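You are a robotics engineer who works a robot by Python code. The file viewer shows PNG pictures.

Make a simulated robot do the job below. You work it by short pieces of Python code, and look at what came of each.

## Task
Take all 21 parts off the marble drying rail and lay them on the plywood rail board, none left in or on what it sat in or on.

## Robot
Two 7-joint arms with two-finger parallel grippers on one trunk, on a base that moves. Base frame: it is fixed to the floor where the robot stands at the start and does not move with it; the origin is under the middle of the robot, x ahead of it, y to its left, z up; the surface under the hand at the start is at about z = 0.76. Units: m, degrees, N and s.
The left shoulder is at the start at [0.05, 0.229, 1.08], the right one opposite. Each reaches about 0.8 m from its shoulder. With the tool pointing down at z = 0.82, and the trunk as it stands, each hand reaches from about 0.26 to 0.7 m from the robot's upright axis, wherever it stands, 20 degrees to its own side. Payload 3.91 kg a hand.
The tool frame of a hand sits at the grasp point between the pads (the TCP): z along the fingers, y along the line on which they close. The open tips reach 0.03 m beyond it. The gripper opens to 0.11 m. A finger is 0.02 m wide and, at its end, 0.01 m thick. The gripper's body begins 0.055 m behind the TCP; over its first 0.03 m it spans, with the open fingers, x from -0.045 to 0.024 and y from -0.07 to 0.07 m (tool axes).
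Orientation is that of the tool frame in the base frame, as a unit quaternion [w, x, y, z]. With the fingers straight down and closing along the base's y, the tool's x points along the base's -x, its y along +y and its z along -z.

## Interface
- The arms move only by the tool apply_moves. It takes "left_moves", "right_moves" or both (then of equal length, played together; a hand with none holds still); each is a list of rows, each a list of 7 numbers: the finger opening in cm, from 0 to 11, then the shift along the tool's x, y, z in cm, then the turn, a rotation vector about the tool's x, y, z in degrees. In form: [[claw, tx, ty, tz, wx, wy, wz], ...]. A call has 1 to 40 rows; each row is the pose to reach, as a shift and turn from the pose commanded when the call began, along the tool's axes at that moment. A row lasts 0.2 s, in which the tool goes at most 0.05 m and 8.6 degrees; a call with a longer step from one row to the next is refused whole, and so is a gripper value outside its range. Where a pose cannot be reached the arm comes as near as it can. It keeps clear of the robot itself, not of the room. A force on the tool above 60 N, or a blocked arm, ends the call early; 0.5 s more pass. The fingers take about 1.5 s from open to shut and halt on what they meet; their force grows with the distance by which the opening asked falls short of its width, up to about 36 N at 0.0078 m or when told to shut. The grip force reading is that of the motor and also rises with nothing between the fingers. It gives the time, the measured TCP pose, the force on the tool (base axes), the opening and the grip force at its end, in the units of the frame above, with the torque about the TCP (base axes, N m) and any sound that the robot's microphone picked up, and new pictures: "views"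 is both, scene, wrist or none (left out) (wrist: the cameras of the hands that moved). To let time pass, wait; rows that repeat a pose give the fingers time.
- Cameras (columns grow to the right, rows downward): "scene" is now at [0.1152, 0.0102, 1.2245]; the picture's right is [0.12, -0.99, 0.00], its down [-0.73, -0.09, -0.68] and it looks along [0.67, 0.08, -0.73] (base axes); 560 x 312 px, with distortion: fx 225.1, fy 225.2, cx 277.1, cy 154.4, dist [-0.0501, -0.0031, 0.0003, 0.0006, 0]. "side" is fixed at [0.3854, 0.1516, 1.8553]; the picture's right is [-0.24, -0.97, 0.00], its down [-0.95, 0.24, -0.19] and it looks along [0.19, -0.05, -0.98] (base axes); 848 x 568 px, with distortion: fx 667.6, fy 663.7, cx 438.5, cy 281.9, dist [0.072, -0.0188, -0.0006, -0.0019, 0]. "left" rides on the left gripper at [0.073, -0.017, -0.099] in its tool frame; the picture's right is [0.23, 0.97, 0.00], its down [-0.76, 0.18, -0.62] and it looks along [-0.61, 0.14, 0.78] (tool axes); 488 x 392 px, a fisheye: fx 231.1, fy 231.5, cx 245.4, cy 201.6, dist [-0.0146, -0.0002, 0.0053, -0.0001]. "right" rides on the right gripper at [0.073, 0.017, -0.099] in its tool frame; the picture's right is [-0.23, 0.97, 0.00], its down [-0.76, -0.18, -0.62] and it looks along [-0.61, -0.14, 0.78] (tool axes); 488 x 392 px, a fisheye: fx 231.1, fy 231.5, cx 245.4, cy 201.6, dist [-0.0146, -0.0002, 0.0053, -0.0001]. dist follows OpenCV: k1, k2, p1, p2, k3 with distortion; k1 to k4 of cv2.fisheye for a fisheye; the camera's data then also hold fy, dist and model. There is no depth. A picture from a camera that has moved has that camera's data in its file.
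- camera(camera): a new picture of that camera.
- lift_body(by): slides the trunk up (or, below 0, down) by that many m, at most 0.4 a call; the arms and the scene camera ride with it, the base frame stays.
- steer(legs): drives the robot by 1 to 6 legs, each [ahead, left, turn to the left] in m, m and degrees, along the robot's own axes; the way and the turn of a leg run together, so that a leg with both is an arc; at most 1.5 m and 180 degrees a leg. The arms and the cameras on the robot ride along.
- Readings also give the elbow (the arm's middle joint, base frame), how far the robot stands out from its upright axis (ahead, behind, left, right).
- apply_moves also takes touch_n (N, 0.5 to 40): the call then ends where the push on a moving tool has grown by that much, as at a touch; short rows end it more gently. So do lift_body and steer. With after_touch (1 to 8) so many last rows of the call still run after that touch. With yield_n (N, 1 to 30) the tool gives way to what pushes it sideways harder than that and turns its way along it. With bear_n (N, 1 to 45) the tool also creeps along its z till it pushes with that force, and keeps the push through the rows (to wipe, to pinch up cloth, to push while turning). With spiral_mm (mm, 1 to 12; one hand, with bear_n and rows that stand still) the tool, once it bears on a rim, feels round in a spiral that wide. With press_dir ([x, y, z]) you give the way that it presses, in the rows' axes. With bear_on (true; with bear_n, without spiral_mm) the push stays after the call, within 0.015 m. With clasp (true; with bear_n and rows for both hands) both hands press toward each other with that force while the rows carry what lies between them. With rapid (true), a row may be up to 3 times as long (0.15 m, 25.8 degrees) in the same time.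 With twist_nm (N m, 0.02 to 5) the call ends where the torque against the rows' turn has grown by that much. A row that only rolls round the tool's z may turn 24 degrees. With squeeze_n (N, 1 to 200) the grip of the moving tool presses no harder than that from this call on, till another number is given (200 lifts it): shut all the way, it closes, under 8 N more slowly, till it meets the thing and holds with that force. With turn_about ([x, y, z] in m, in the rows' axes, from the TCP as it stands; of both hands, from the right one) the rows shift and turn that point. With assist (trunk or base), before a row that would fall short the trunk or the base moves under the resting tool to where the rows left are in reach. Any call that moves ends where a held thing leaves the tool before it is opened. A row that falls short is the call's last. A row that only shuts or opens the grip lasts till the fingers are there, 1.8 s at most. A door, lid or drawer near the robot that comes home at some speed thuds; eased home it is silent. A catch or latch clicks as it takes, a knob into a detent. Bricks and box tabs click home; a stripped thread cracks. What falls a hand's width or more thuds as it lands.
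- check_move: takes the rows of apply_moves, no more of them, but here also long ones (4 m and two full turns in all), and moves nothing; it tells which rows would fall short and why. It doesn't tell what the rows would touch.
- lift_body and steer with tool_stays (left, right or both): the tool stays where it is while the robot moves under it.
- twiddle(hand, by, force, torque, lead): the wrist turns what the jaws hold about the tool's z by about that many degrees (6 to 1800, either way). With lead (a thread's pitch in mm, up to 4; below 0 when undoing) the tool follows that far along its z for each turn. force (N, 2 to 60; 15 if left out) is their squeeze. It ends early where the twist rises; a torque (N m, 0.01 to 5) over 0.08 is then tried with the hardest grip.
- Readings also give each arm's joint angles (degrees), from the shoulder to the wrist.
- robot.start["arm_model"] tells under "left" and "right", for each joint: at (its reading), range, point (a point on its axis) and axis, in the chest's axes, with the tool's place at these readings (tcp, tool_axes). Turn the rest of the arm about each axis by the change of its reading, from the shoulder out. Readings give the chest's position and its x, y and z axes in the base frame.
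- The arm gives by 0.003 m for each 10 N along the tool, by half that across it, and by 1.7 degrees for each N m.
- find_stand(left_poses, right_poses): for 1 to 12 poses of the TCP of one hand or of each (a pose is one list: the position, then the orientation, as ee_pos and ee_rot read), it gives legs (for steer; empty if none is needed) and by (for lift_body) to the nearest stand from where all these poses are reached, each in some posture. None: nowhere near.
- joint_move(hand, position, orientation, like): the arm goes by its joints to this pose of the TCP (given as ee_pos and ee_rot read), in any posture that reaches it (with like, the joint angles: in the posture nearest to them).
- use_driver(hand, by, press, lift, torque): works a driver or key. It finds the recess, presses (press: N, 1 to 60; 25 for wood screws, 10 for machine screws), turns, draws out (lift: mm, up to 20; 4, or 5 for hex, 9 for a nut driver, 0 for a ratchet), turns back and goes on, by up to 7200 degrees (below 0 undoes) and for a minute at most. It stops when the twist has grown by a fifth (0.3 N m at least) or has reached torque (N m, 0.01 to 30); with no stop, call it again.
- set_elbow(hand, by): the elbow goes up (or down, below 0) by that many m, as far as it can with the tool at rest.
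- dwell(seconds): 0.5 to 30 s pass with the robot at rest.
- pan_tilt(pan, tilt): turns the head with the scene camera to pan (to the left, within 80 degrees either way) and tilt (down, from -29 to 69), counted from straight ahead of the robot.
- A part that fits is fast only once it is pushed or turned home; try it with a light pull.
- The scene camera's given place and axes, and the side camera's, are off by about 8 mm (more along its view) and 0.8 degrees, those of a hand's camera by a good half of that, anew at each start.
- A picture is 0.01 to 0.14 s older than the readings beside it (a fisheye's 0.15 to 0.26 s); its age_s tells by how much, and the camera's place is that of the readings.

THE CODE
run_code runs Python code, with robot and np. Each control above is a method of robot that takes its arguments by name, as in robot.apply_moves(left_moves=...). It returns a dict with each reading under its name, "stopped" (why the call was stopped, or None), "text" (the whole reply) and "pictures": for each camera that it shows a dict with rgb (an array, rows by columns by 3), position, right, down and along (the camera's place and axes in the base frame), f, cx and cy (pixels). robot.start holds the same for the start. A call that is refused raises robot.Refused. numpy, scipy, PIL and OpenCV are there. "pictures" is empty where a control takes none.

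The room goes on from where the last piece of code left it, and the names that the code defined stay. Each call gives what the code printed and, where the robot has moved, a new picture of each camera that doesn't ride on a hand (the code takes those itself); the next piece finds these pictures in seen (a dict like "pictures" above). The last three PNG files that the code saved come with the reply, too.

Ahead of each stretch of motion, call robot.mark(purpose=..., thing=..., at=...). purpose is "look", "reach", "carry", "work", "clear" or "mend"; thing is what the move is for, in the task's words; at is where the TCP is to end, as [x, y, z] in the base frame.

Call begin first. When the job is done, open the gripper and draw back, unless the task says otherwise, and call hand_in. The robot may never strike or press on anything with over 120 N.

Request:
begin()

```text
The code runs in /workdir/runs/start0.
t: 0.0
left_ee_pos: [0.5211, 0.2774, 1.0518]
left_ee_rot: [-0.001, 0.0, 1.0, 0.0]
left_contact_force: [0.4, -0.2, 0.5]
left_moment: [-0.02, -0.02, -0.01]
left_gripper_width: 0.11
left_grip_force: 0.1
left_joint angles: [96.5, 42.1, -69.6, 77.8, -90.4, 115.2, -143.5]
left_elbow: [0.2913, 0.4235, 1.1151]
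right_ee_pos: [0.448, -0.1259, 1.0305]
right_ee_rot: [0.0, 0.0, 1.0, 0.0]
right_contact_force: [0.1, -0.2, -0.6]
right_moment: [-0.01, 0.0, 0.02]
right_gripper_width: 0.1099
right_grip_force: 0.0
right_joint angles: [90.8, 30.1, -64.9, 96.9, -85.9, 115.2, -112.1]
right_elbow: [0.3272, -0.3687, 1.0907]
trunk travel left (down, up): [-0.3, 0.203]
robot x, y, heading: [-0.0015, -0.002, 0.0]
stands out: [0.568, 0.295, 0.493, 0.439]
chest position: [-0.001, 0.0003, 1.0798]
chest axes: [[1.0, 0.0, 0.0], [0.0, 1.0, 0.0], [0.0, 0.0, 1.0]]
head pan, tilt: [6.7, 47.3]
at 0 s; pictures: scene, side
```

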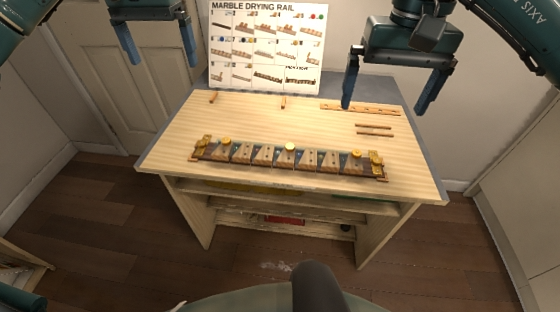

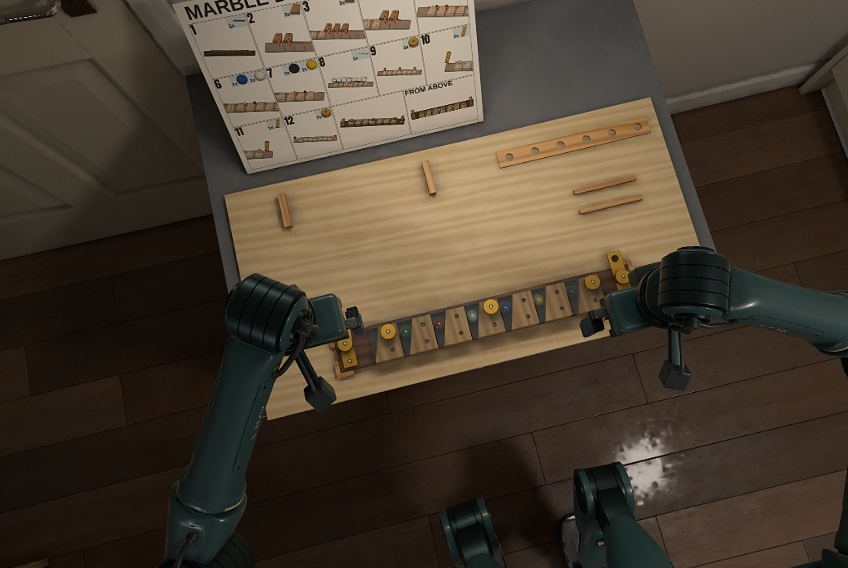

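```python
from PIL import Image
import cv2, os
print(robot.start.keys())
P={}
for c in ['scene','side','left','right']:
    r=robot.camera(camera=c)
    P[c]=r['pictures'][c]
    print(c,{k:v for k,v in P[c].items() if k!='rgb'})
def save(a,name,box=None,s=1):
    im=Image.fromarray(a)
    if box: im=im.crop(box)
    im=im.resize((int(im.width*s),int(im.height*s)),Image.LANCZOS)
    im.save(name)
save(P['side']['rgb'],'a.png',(170,0,500,180),4.5)
save(P['side']['rgb'],'b.png',(320,230,660,400),4.5)
save(np.hstack([P['left']['rgb'],P['right']['rgb']]),'c.png',None,1.8)
print(robot.start['arm_model'])
```

```text
dict_keys(['stopped', 'text', 't', 'left_ee_pos', 'left_ee_rot', 'left_contact_force', 'left_moment', 'left_gripper_width', 'left_grip_force', 'left_joint angles', 'left_elbow', 'right_ee_pos', 'right_ee_rot', 'right_contact_force', 'right_moment', 'right_gripper_width', 'right_grip_force', 'right_joint angles', 'right_elbow', 'trunk travel left (down, up)', 'robot x, y, heading', 'stands out', 'chest position', 'chest axes', 'head pan, tilt', 'pictures', 'arm_model'])
scene {'position': array([0.1152, 0.0102, 1.2245]), 'right': array([ 0.1174, -0.9931,  0.    ]), 'down': array([-0.7295, -0.0862, -0.6786]), 'along': array([ 0.6739,  0.0796, -0.7345]), 'f': 225.1, 'cx': 277.1, 'cy': 154.4, 'fy': 225.2, 'dist': array([-0.0501, -0.0031,  0.0003,  0.0006,  0.    ]), 'model': 'radial', 'age_s': 0.04}
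side {'position': array([0.3854, 0.1516, 1.8553]), 'right': array([-0.2424, -0.9702,  0.    ]), 'down': array([-0.9516,  0.2378, -0.1947]), 'along': array([ 0.1889, -0.0472, -0.9809]), 'f': 667.6, 'cx': 438.5, 'cy': 281.9, 'fy': 663.7, 'dist': array([ 0.072 , -0.0188, -0.0006, -0.0019,  0.    ]), 'model': 'radial', 'age_s': 0.064}
left {'position': array([0.4465, 0.2612, 1.1504]), 'right': array([-2.263e-01,  9.741e-01, -3.000e-04]), 'down': array([0.7624, 0.1773, 0.6223]), 'along': array([ 0.6062,  0.1406, -0.7828]), 'f': 231.1, 'cx': 245.4, 'cy': 201.6, 'fy': 231.5, 'dist': array([-0.0146, -0.0002,  0.0053, -0.0001]), 'model': 'fisheye', 'age_s': 0.235}
right {'position': array([ 0.3734, -0.1078,  1.131 ]), 'right': array([ 0.2281,  0.9736, -0.001 ]), 'down': array([ 0.7623, -0.1779,  0.6223]), 'along': array([ 0.6057, -0.1428, -0.7828]), 'f': 231.1, 'cx': 245.4, 'cy': 201.6, 'fy': 231.5, 'dist': array([-0.0146, -0.0002,  0.0053, -0.0001]), 'model': 'fisheye', 'age_s': 0.239}
{'left': {'at': [96.46, 42.12, -69.61, 77.81, -90.4, 115.16, -143.52], 'range': [[-66.0, 170.0], [-23.0, 147.0], [-147.0, 147.0], [2.0, 144.0], [-164.0, 164.0], [-115.0, 115.0], [-172.0, 172.0]], 'point': [[0.05, 0.1646, 0.0], [0.05, 0.229, 0.0], [0.1185, 0.2914, 0.0078], [0.2902, 0.423, 0.0342], [0.372, 0.3874, 0.0749], [0.5205, 0.2777, 0.1616], [0.5205, 0.2777, 0.1066]], 'axis': [[0.0, -1.0, 0.0], [-0.1126, 0.0, 0.9936], [-0.737, -0.6707, -0.0835], [0.3377, -0.2584, -0.9051], [-0.728, 0.5379, -0.4252], [0.5943, 0.8042, -0.0001], [0.0001, 0.0001, 1.0]], 'slides': [False, False, False, False, False, False, False], 'tcp': [0.5205, 0.2777, -0.0284], 'tool_axes': [[-1.0, -0.0003, 0.0001], [-0.0003, 1.0, -0.0001], [-0.0001, -0.0001, -1.0]]}, 'right': {'at': [90.8, 30.13, -64.94, 96.94, -85.95, 115.16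, -112.14], 'range': [[-66.0, 170.0], [-23.0, 147.0], [-147.0, 147.0], [2.0, 144.0], [-164.0, 164.0], [-115.0, 115.0], [-172.0, 172.0]], 'point': [[0.05, -0.1646, 0.0], [0.05, -0.229, 0.0], [0.1304, -0.2757, 0.0011], [0.3271, -0.3689, 0.0124], [0.3781, -0.2965, 0.0545], [0.4476, -0.1255, 0.1412], [0.4476, -0.1255, 0.0862]], 'axis': [[0.0, -1.0, 0.0], [0.014, 0.0, -0.9999], [0.8648, -0.5019, 0.0121], [-0.2252, -0.3663, 0.9028], [0.3409, 0.8384, 0.4252], [-0.9263, 0.3767, 0.0], [0.0, 0.0, -1.0]], 'slides': [False, False, False, False, False, False, False], 'tcp': [0.4476, -0.1255, -0.0488], 'tool_axes': [[-1.0, -0.0002, 0.0], [-0.0002, 1.0, 0.0], [0.0, 0.0, -1.0]]}}
at 0 s; pictures: a.png, b.png, c.png
```

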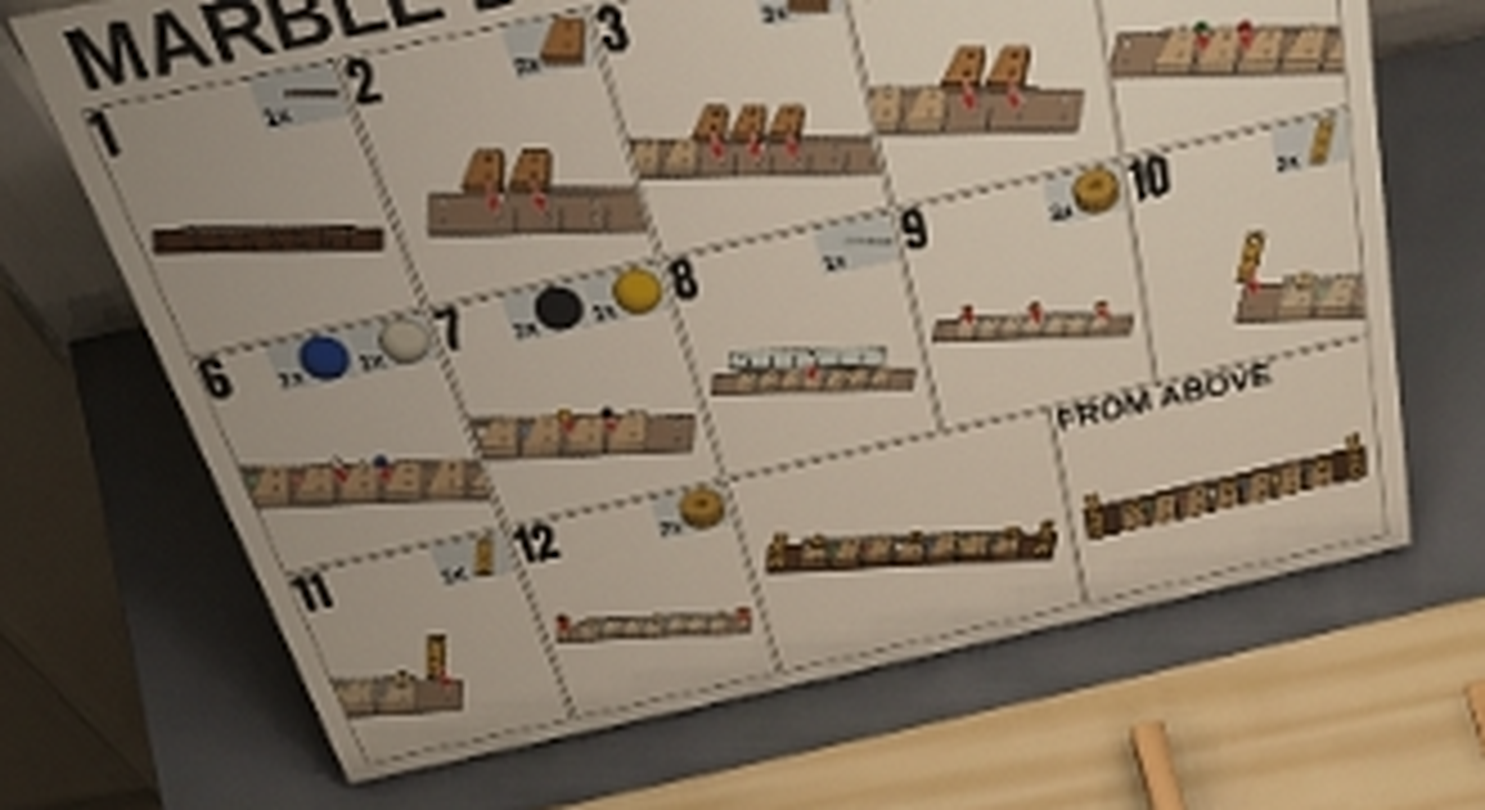

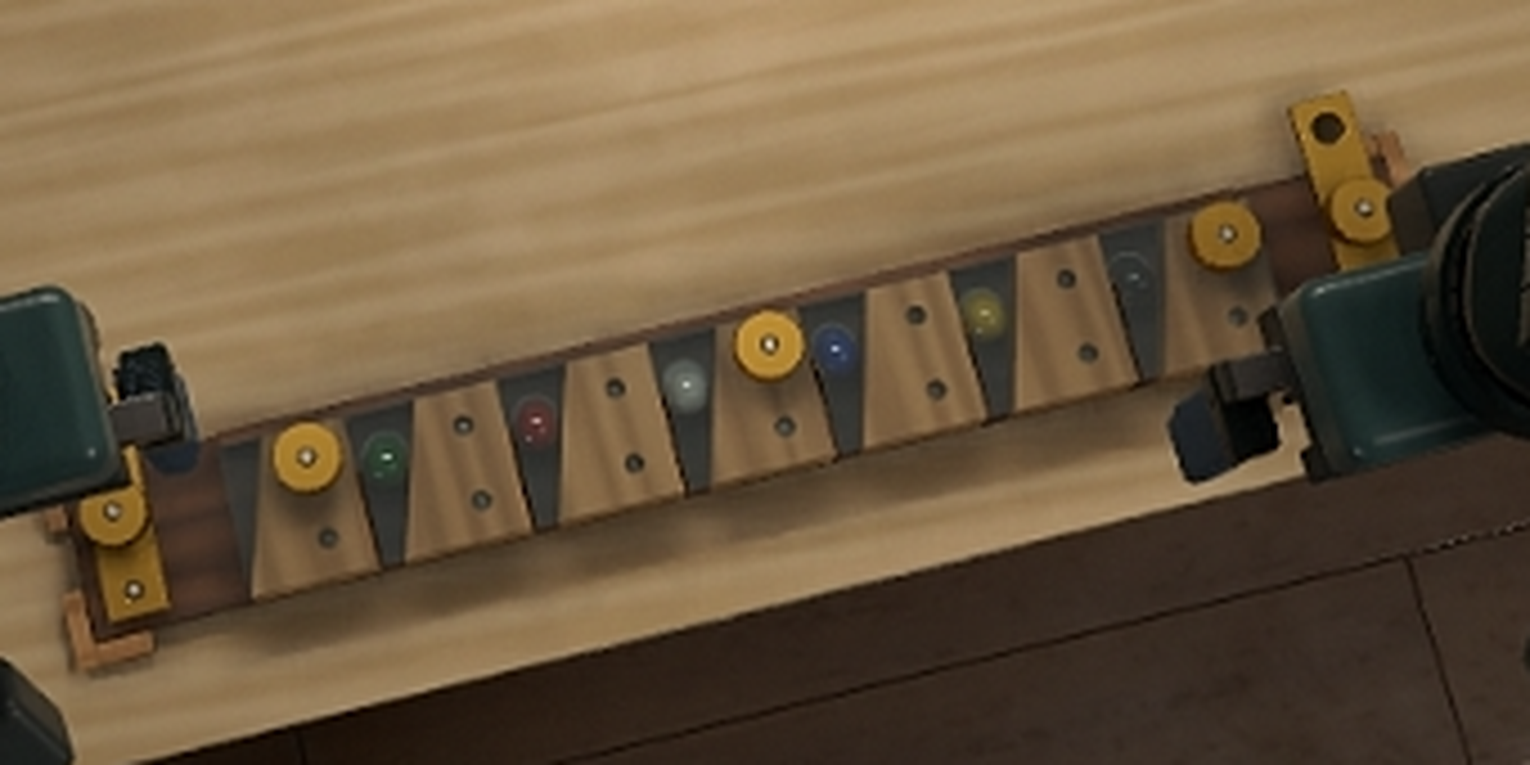

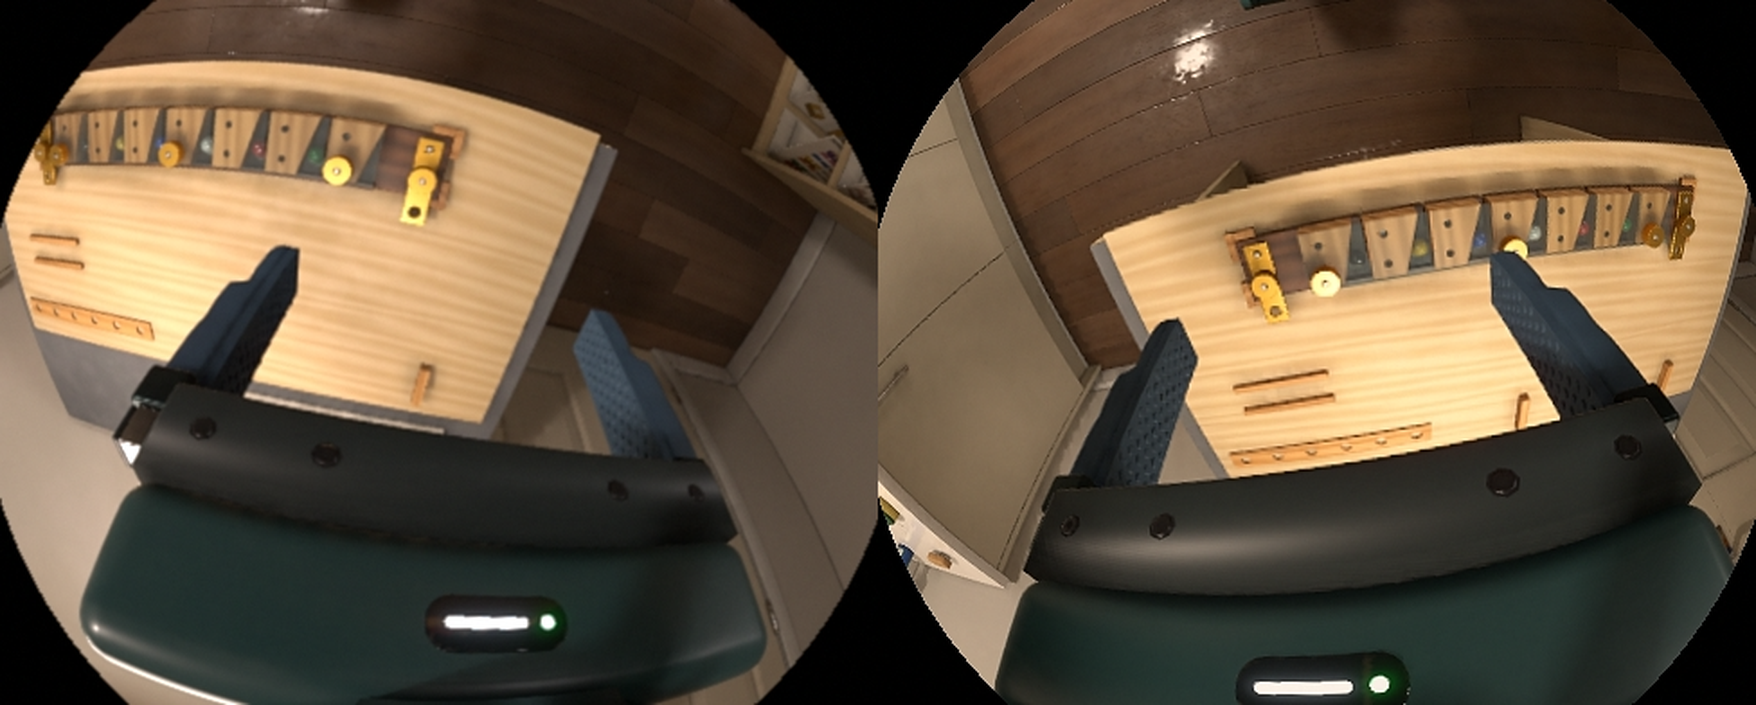

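```python
from scipy.spatial.transform import Rotation as Rot
from scipy.optimize import least_squares
def camR(c): return np.array([c['right'],c['down'],c['along']],float)
def proj(c,X):
    X=np.atleast_2d(np.array(X,float))
    p=(X-c['position'])@camR(c).T
    d=c['dist']
    if c['model']=='fisheye':
        r=np.hypot(p[:,0],p[:,1]); th=np.arctan2(r,p[:,2])
        td=th*(1+d[0]*th**2+d[1]*th**4+d[2]*th**6+d[3]*th**8)
        s=td/np.maximum(r,1e-12)
        x=p[:,0]*s;y=p[:,1]*s
    else:
        a=p[:,0]/p[:,2];b=p[:,1]/p[:,2];r2=a*a+b*b
        k=1+d[0]*r2+d[1]*r2**2+d[4]*r2**3
        x=a*k+2*d[2]*a*b+d[3]*(r2+2*a*a); y=b*k+d[2]*(r2+2*b*b)+2*d[3]*a*b
    return np.c_[c['f']*x+c['cx'],c['fy']*y+c['cy']]
def ray(c,uv):
    uv=np.atleast_2d(np.array(uv,float))
    x=(uv[:,0]-c['cx'])/c['f'];y=(uv[:,1]-c['cy'])/c['fy'];d=c['dist']
    if c['model']=='fisheye':
        td=np.hypot(x,y);th=td.copy()
        for i in range(20): th=td/(1+d[0]*th**2+d[1]*th**4+d[2]*th**6+d[3]*th**8)
        s=np.sin(th)/np.maximum(td,1e-12)
        v=np.c_[x*s,y*s,np.cos(th)]
    else:
        a=x.copy();b=y.copy()
        for i in range(30):
            r2=a*a+b*b;k=1+d[0]*r2+d[1]*r2**2+d[4]*r2**3
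            a=(x-2*d[2]*a*b-d[3]*(r2+2*a*a))/k;b=(y-d[2]*(r2+2*b*b)-2*d[3]*a*b)/k
        v=np.c_[a,b,np.ones_like(a)]
    v=v@camR(c)
    return v/np.linalg.norm(v,axis=1,keepdims=True)
def onz(c,uv,z):
    v=ray(c,uv);t=(z-c['position'][2])/v[:,2]
    return c['position']+v*t[:,None]
def tri(obs):
    A=np.zeros((3,3));b=np.zeros(3)
    for c,uv in obs:
        v=ray(c,uv)[0];M=np.eye(3)-np.outer(v,v);A+=M;b+=M@c['position']
    X=np.linalg.solve(A,b)
    return X,[np.round(proj(c,X)[0]-uv,1) for c,uv in obs]
def ortho(c,z,x0,x1,y0,y1,res=0.0005):
    xs=np.arange(x1,x0,-res);ys=np.arange(y1,y0,-res)
    Y,X=np.meshgrid(ys,xs)
    uv=proj(c,np.c_[X.ravel(),Y.ravel(),np.full(X.size,z)]).astype(np.float32)
    return cv2.remap(c['rgb'],uv[:,0].reshape(X.shape),uv[:,1].reshape(X.shape),cv2.INTER_CUBIC)
def zoom(c,box,s,name,grid=10,pts=None):
    a=c['rgb'] if isinstance(c,dict) else c
    x0,y0,x1,y1=box
    M=np.array([[s,0,-x0*s],[0,s,-y0*s]],float)
    im=cv2.warpAffine(a,M,(int((x1-x0)*s),int((y1-y0)*s)),flags=cv2.INTER_CUBIC)
    if grid:
        for x in range(int(np.ceil(x0/grid))*grid,x1,grid):
            cv2.line(im,(int((x-x0)*s),0),(int((x-x0)*s),8),(0,255,255),1); cv2.putText(im,str(x),(int((x-x0)*s)-10,20),0,0.38,(0,255,255),1)
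        for y in range(int(np.ceil(y0/grid))*grid,y1,grid):
            cv2.line(im,(0,int((y-y0)*s)),(8,int((y-y0)*s)),(0,255,255),1); cv2.putText(im,str(y),(10,int((y-y0)*s)+4),0,0.38,(0,255,255),1)
    if pts is not None:
        for u,v in np.atleast_2d(pts):
            cv2.drawMarker(im,(int(round((u-x0)*s)),int(round((v-y0)*s))),(255,0,0),cv2.MARKER_CROSS,7,1)
    if name: Image.fromarray(im).save(name)
    return im
zoom(P['scene'],(180,125,400,195),7,'a.png')
zoom(P['scene'],(200,0,410,145),6,'b.png')
zoom(P['left'],(140,50,280,140),10,'c.png')
P0=dict(P)
```

```text
at 0 s; pictures: a.png, b.png, c.png
```

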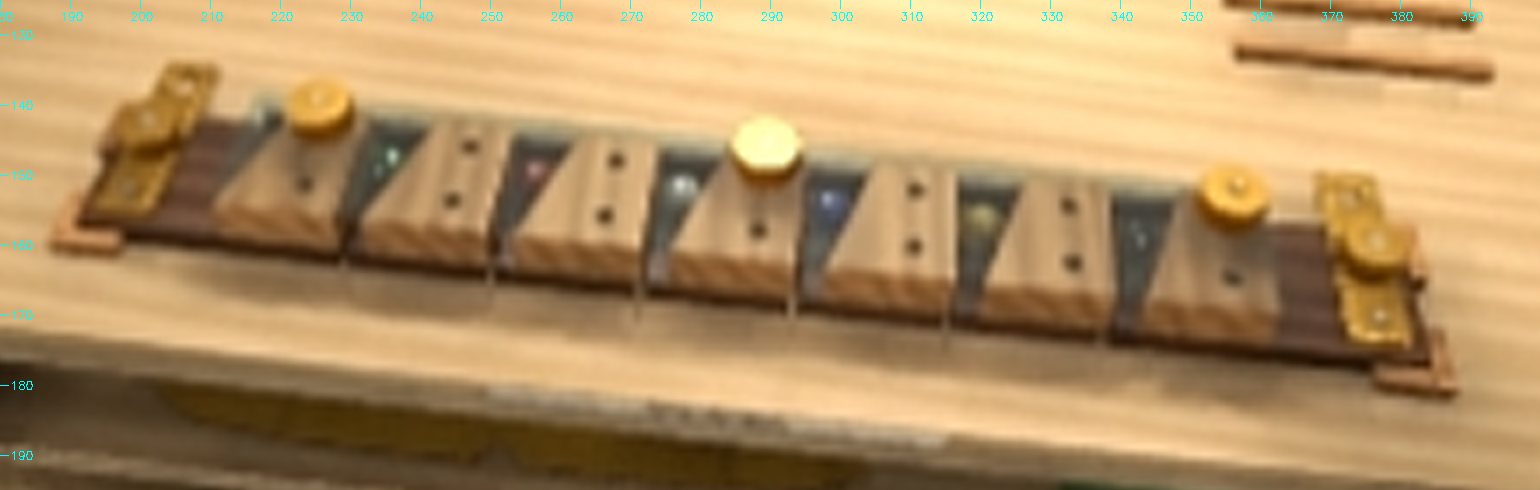

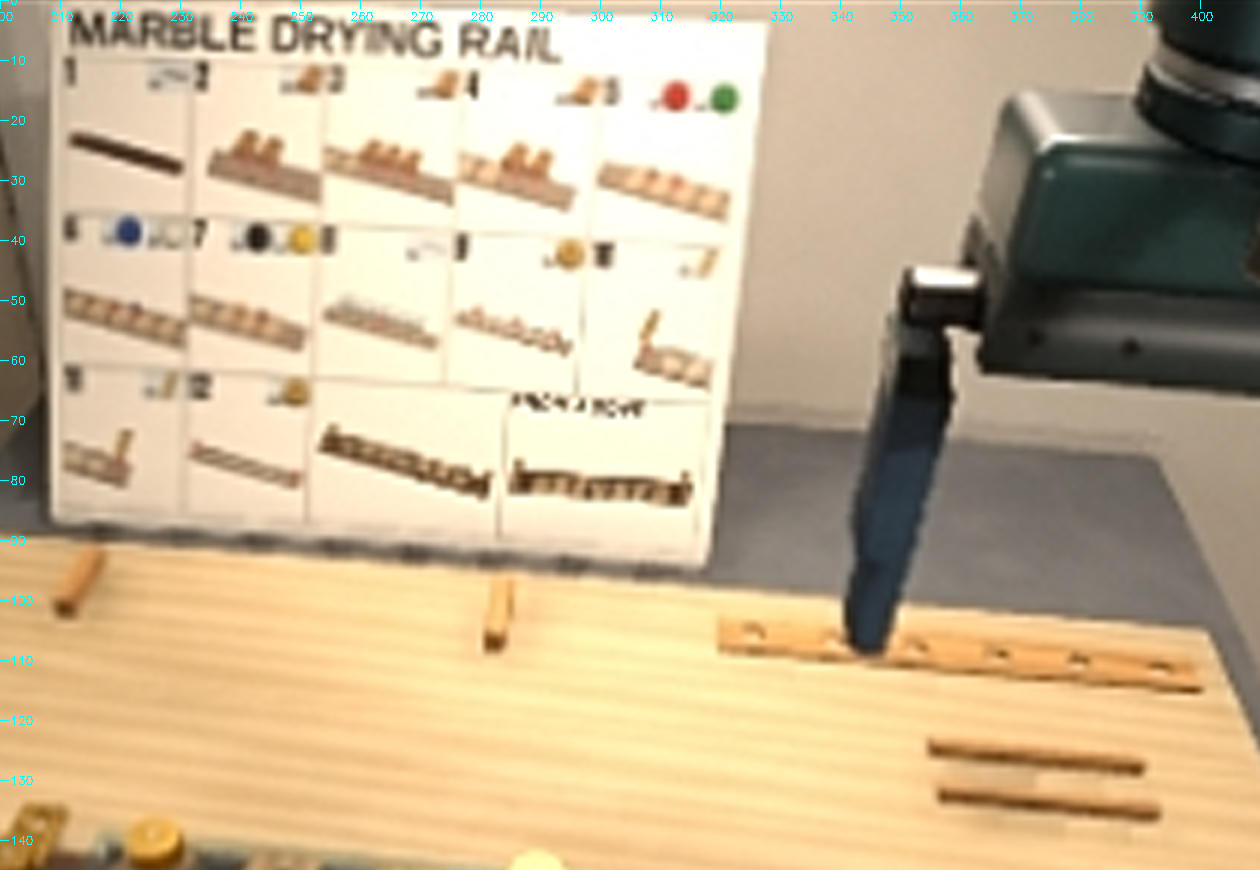

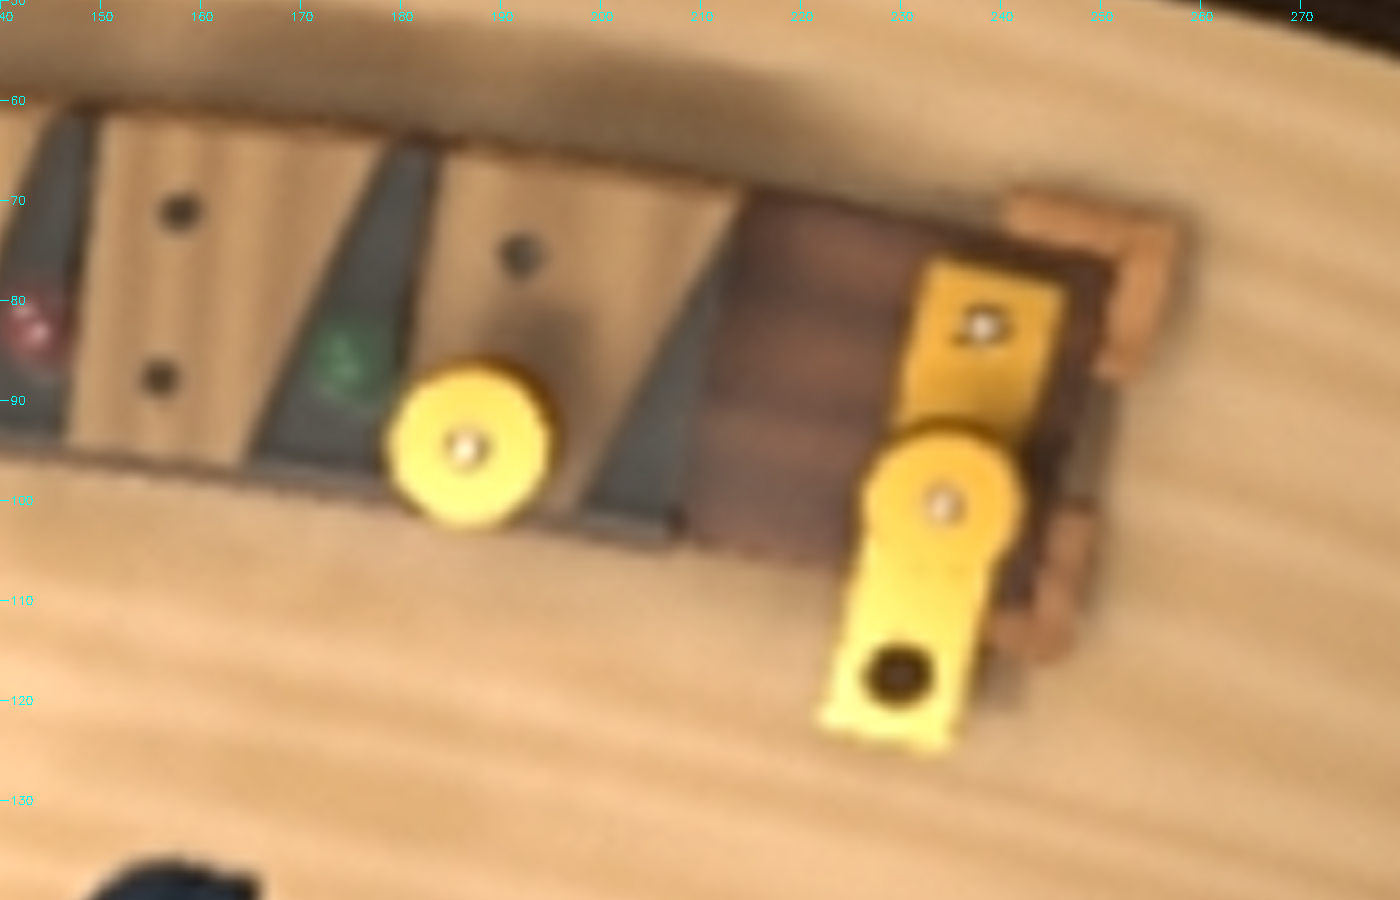

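```python
zoom(P['right'],(185,95,345,195),9,'a.png')
zoom(P['right'],(330,80,480,170),9,'b.png')
zoom(P['left'],(10,45,160,125),10,'c.png')
```

```text
at 0 s; pictures: a.png, b.png, c.png
```

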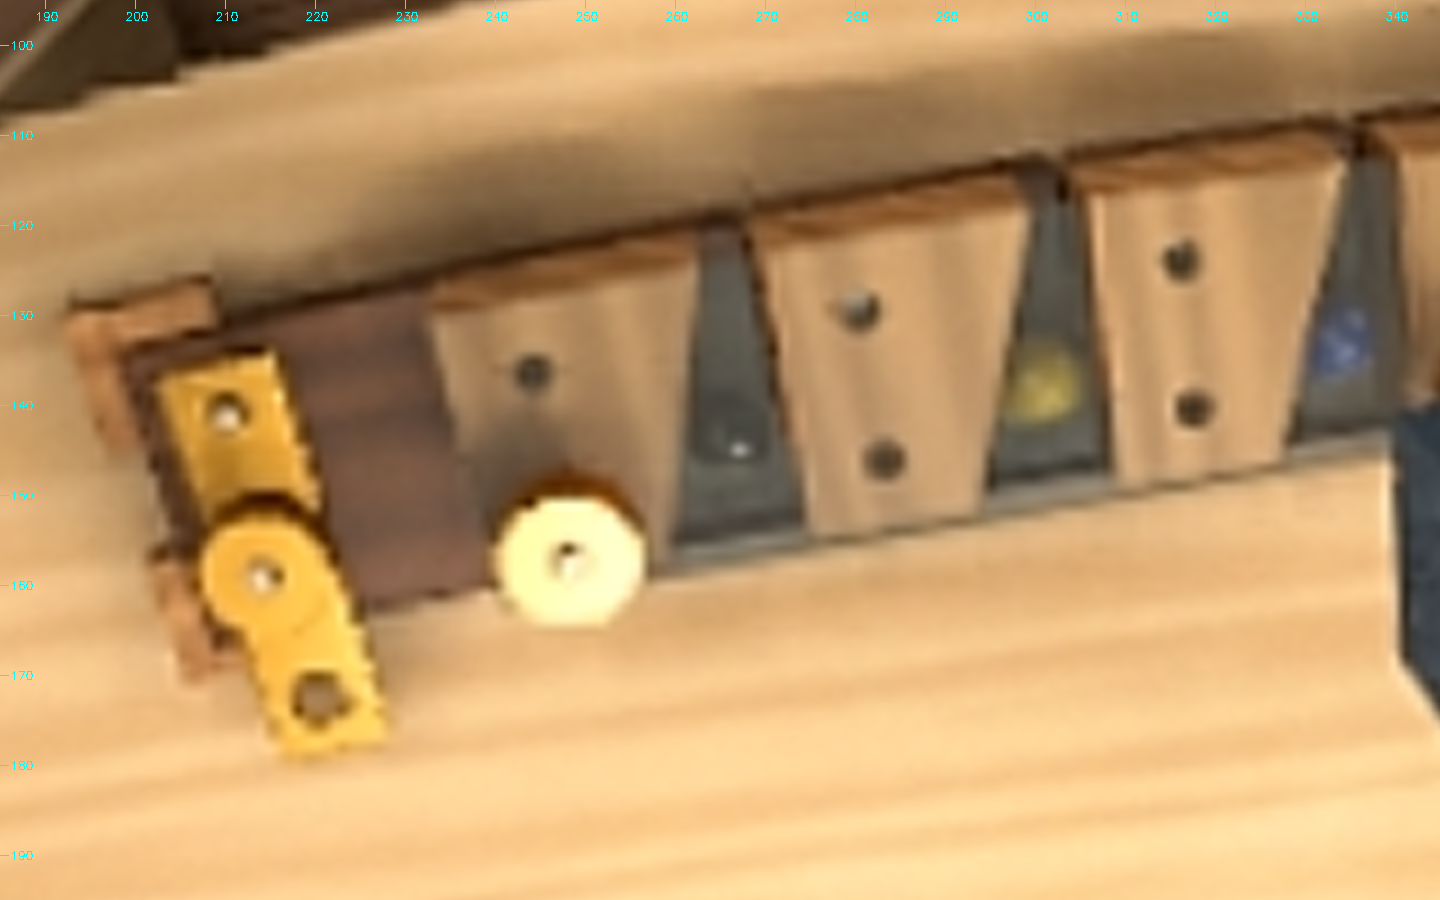

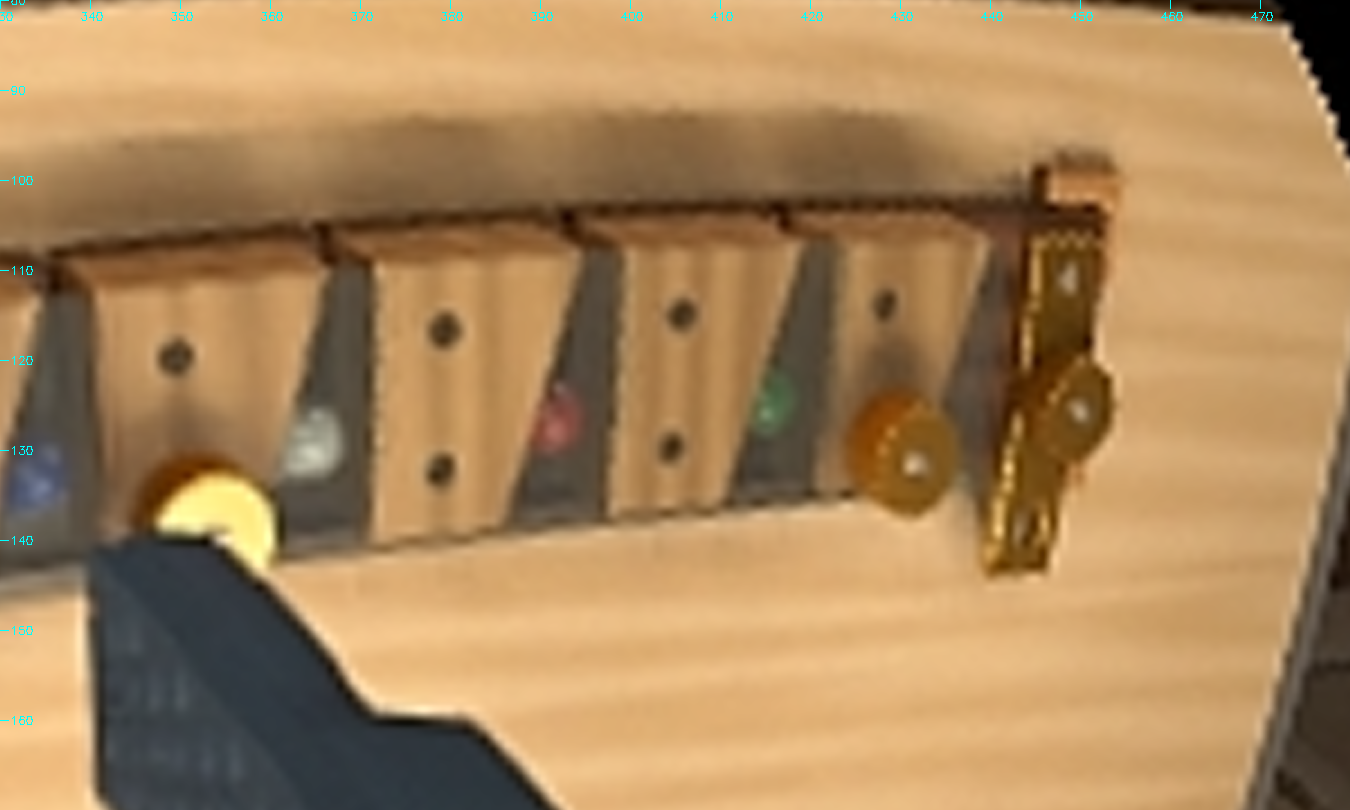

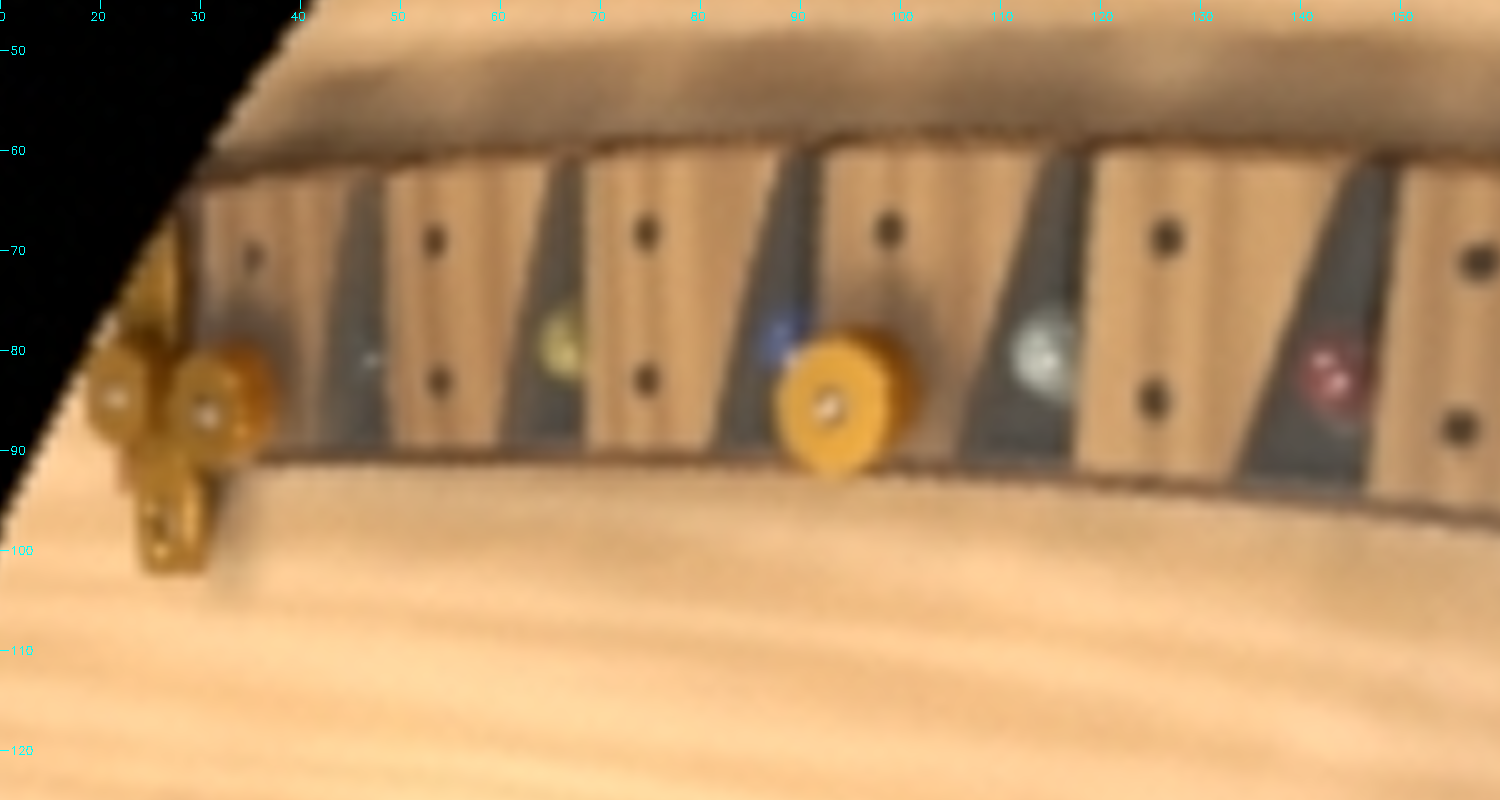

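```python
zoom(P['side'],(325,290,500,390),9,'a.png')
zoom(P['side'],(480,240,650,340),9,'b.png')
zoom(P['side'],(410,100,670,230),6,'c.png')
```

```text
at 0 s; pictures: a.png, b.png, c.png
```

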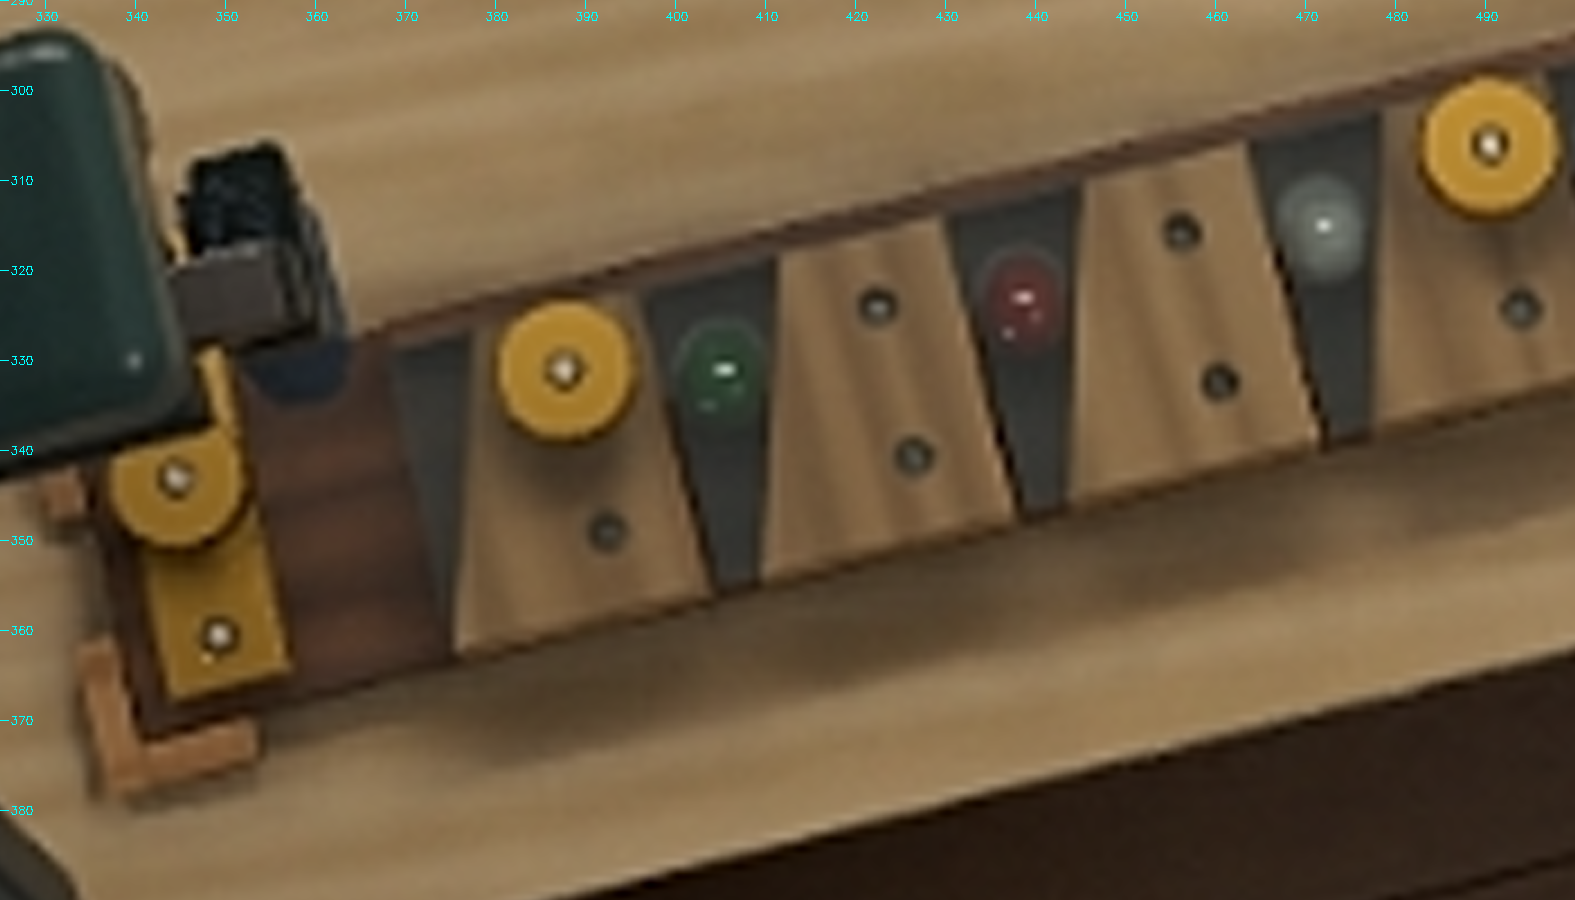

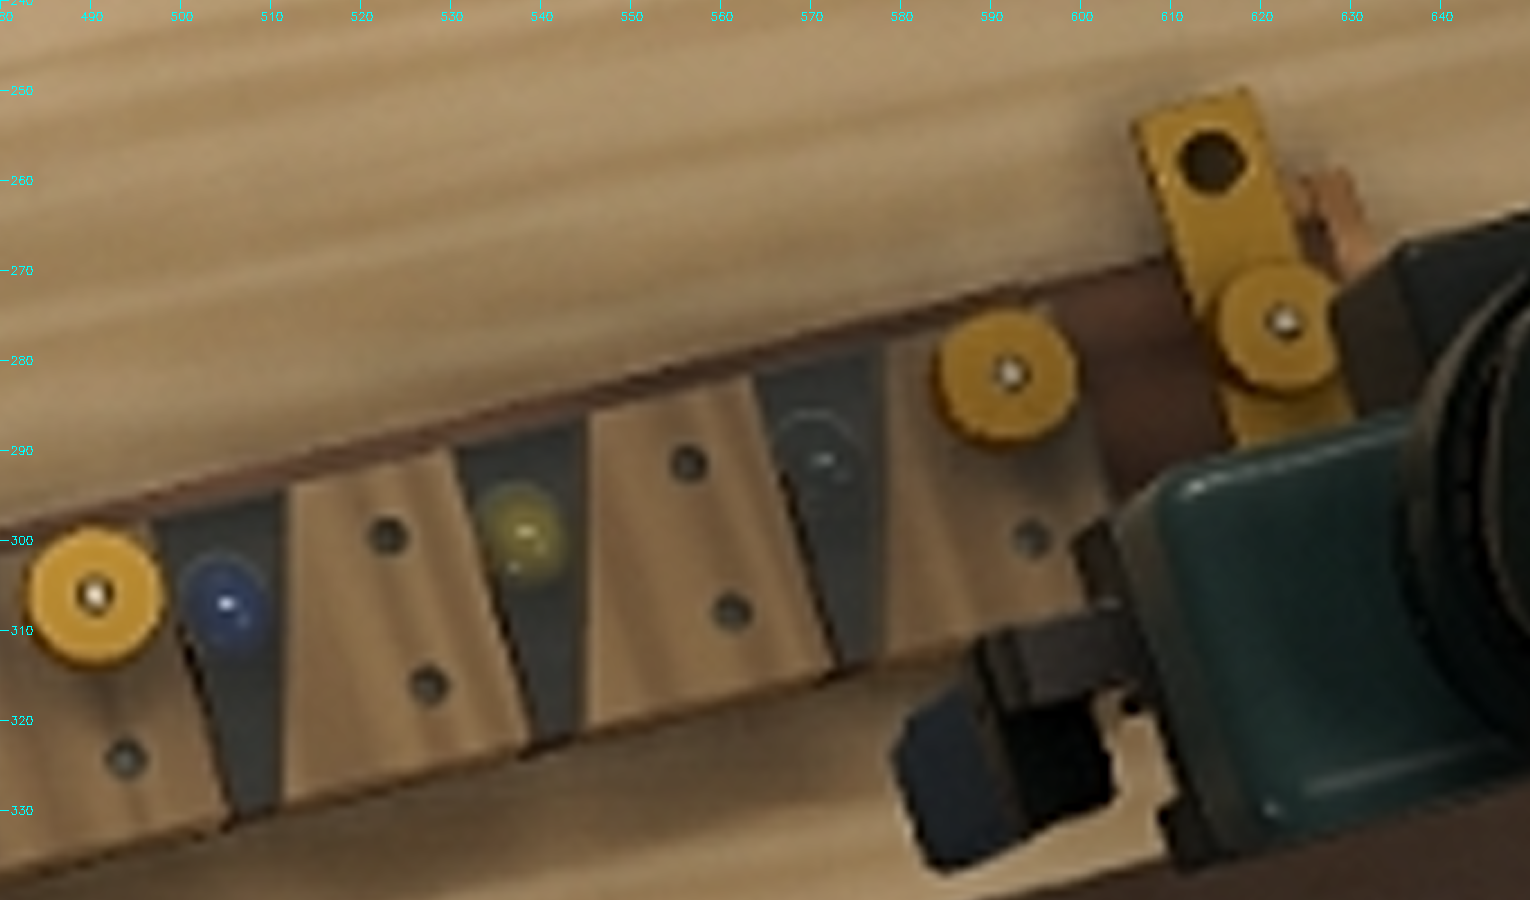

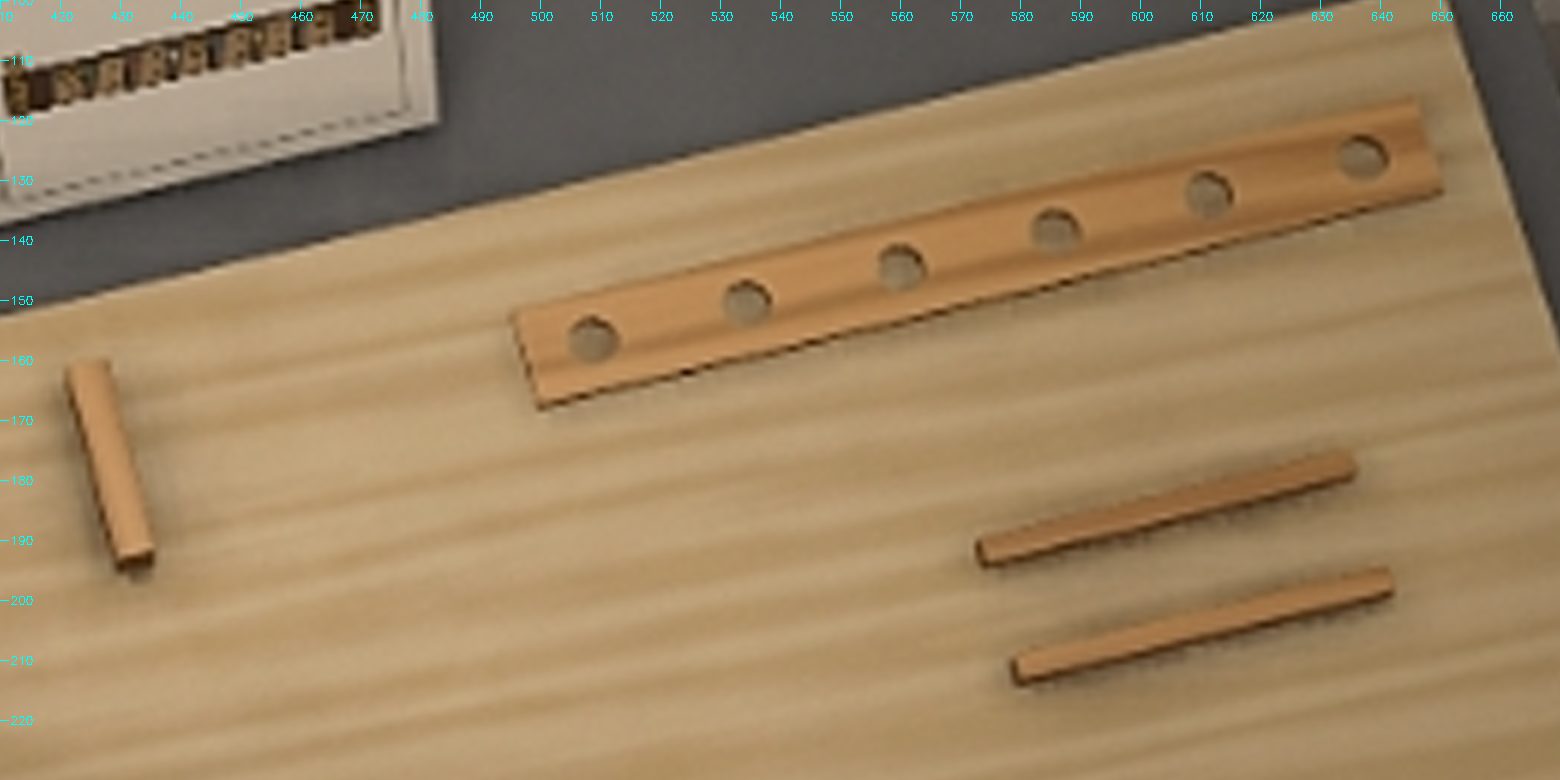

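```python
OBS={
'side':{'N0':(344.67,343.1),'pL':(349.33,360.67),'N1':(387.8,331.1),'W1n':(392.4,349.0),'W2f':(422.4,323.9),'W2n':(426.6,340.7),'W3f':(456.2,315.7),'W3n':(460.6,332.4),'N2':(490.6,306.1),'W4n':(494.0,324.2),'W5f':(523.1,299.6),'W5n':(527.6,316.2),'W6f':(556.6,291.6),'W6n':(561.2,307.9),'N3':(592.2,281.4),'W7n':(594.6,299.8),'N4':(622.8,275.7),'hR':(614.7,258.0)},
'right':{'pR':(210.2,140.9),'N4':(214.2,158.9),'hR':(220.6,172.4),'W7n':(244.2,136.3),'N3':(248.2,157.2),'W6n':(280.3,129.3),'W6f':(283.2,146.1),'W5n':(316.2,123.8),'W5f':(317.6,140.4),'W4n':(349.6,119.6),'W3n':(379.3,116.6),'W3f':(379.0,132.3),'W2n':(405.8,114.9),'W2f':(404.6,129.7),'W1n':(428.3,113.8),'N1':(431.8,131.4),'N0':(449.9,125.6),'pL':(448.8,111.0),'hL':(443.7,138.2)},
'left':{'pL':(238.2,82.6),'N0':(234.2,100.5),'hL':(229.9,117.6),'W1n':(192.1,75.5),'N1':(186.7,94.7),'W2n':(157.9,71.2),'W2f':(155.9,87.9),'W3n':(126.6,68.8),'W3f':(125.4,85.0),'W4n':(98.9,68.0),'N2':(92.9,85.6),'W5n':(74.7,68.2),'W5f':(74.7,83.0),'W6n':(53.4,69.1),'W6f':(53.9,83.2),'W7n':(35.2,70.7),'N3':(30.7,86.4),'N4':(21.7,84.8)},
'scene':{'N0':(201.1,142.3),'pL':(198.3,151.9),'N1':(225.7,138.9),'W1n':(223.6,151.3),'W2f':(247.1,146.0),'W2n':(244.6,153.7),'W3f':(268.0,147.9),'W3n':(266.3,155.9),'W4n':(288.3,157.9),'W5f':(310.7,152.1),'W5n':(310.4,160.3),'W6f':(332.7,154.3),'W6n':(333.3,162.6),'W7n':(356.0,164.6),'N3':(356.7,151.6),'N4':(376.6,159.3),'pR':(377.3,170.1)}}
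zoom(P['right'],(190,190,380,275),8,'a.png')
zoom(P['left'],(5,120,300,240),5,'b.png')
zoom(P['side'],(210,150,450,260),6,'c.png')
def adj(c,d):
    c=dict(c);R=camR(c)
    U,_,Vt=np.linalg.svd(R);R=U@Vt
    c['position']=c['position']+R.T@d[:3]
    R2=Rot.from_rotvec(d[3:6]).as_matrix()@R
    c['right'],c['down'],c['along']=R2
    return c
def BA(views,priors=None,extra=None,sig=0.3):
    # views: list of (camname, camdict, obs)
    cams=['side','scene','left','right']
    names=sorted({k for _,_,o in views for k in o if sum(k in o2 for _,_,o2 in views)>=2})
    X0=np.array([tri([(c,o[k]) for _,c,o in views if k in o])[0] for k in names])
    def f(p):
        D={n:p[6*i:6*i+6] for i,n in enumerate(cams)};X=dict(zip(names,p[24:].reshape(-1,3)))
        r=[]
        for n,c,o in views:
            ks=[k for k in o if k in X]
            r.append(((proj(adj(c,D[n]),[X[k] for k in ks])-np.array([o[k] for k in ks]))/sig).ravel())
        for n in cams:
            s=1 if n in('side','scene') else 0.55
            r.append(D[n][:3]/(0.005*s));r.append(D[n][3:]/np.radians(0.5*s))
        if extra: r.append(np.array(extra(X,D)))
        return np.concatenate(r)
    s=least_squares(f,np.r_[np.zeros(24),X0.ravel()],loss='soft_l1',f_scale=2,x_scale=0.001)
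    p=s.x
    return {n:p[6*i:6*i+6] for i,n in enumerate(cams)},dict(zip(names,p[24:].reshape(-1,3))),s
D,X,s=BA([(n,P0[n],OBS[n]) for n in OBS])
np.set_printoptions(precision=4,suppress=True,linewidth=160)
print(np.sqrt(np.mean(s.fun**2)))
for n in D: print(n,D[n][:3],np.degrees(D[n][3:]))
for k in X: print(k,X[k])
```

```text
0.39987265101044955
side [-0.0003 -0.0008 -0.0018] [-0.1517 -0.3112 -0.309 ]
scene [-0.0005 -0.0027  0.0115] [-0.233  -0.2358  0.2784]
left [ 0.0004  0.0018 -0.0042] [0.0112 0.0475 0.1931]
right [-0.001  -0.0034  0.0018] [-0.2358 -0.0327 -0.0386]
N0 [0.5316 0.263  0.799 ]
N1 [0.5309 0.1918 0.8185]
N2 [0.529  0.0257 0.8187]
N3 [ 0.5279 -0.1408  0.8181]
N4 [ 0.5276 -0.1966  0.7984]
W1n [0.5033 0.1921 0.8021]
W2f [0.5304 0.1366 0.802 ]
W2n [0.5027 0.1368 0.8021]
W3f [0.5298 0.0812 0.8021]
W3n [0.5021 0.0812 0.8016]
W4n [0.5016 0.0262 0.8019]
W5f [ 0.5288 -0.0295  0.8017]
W5n [ 0.501  -0.0292  0.8016]
W6f [ 0.5282 -0.0852  0.8019]
W6n [ 0.5004 -0.0851  0.8015]
W7n [ 0.4999 -0.1403  0.8021]
hL [0.5649 0.2622 0.7874]
hR [ 0.5606 -0.1965  0.7877]
pL [0.5037 0.2628 0.7905]
pR [ 0.4989 -0.1956  0.7903]
at 0 s; pictures: a.png, b.png, c.png
```

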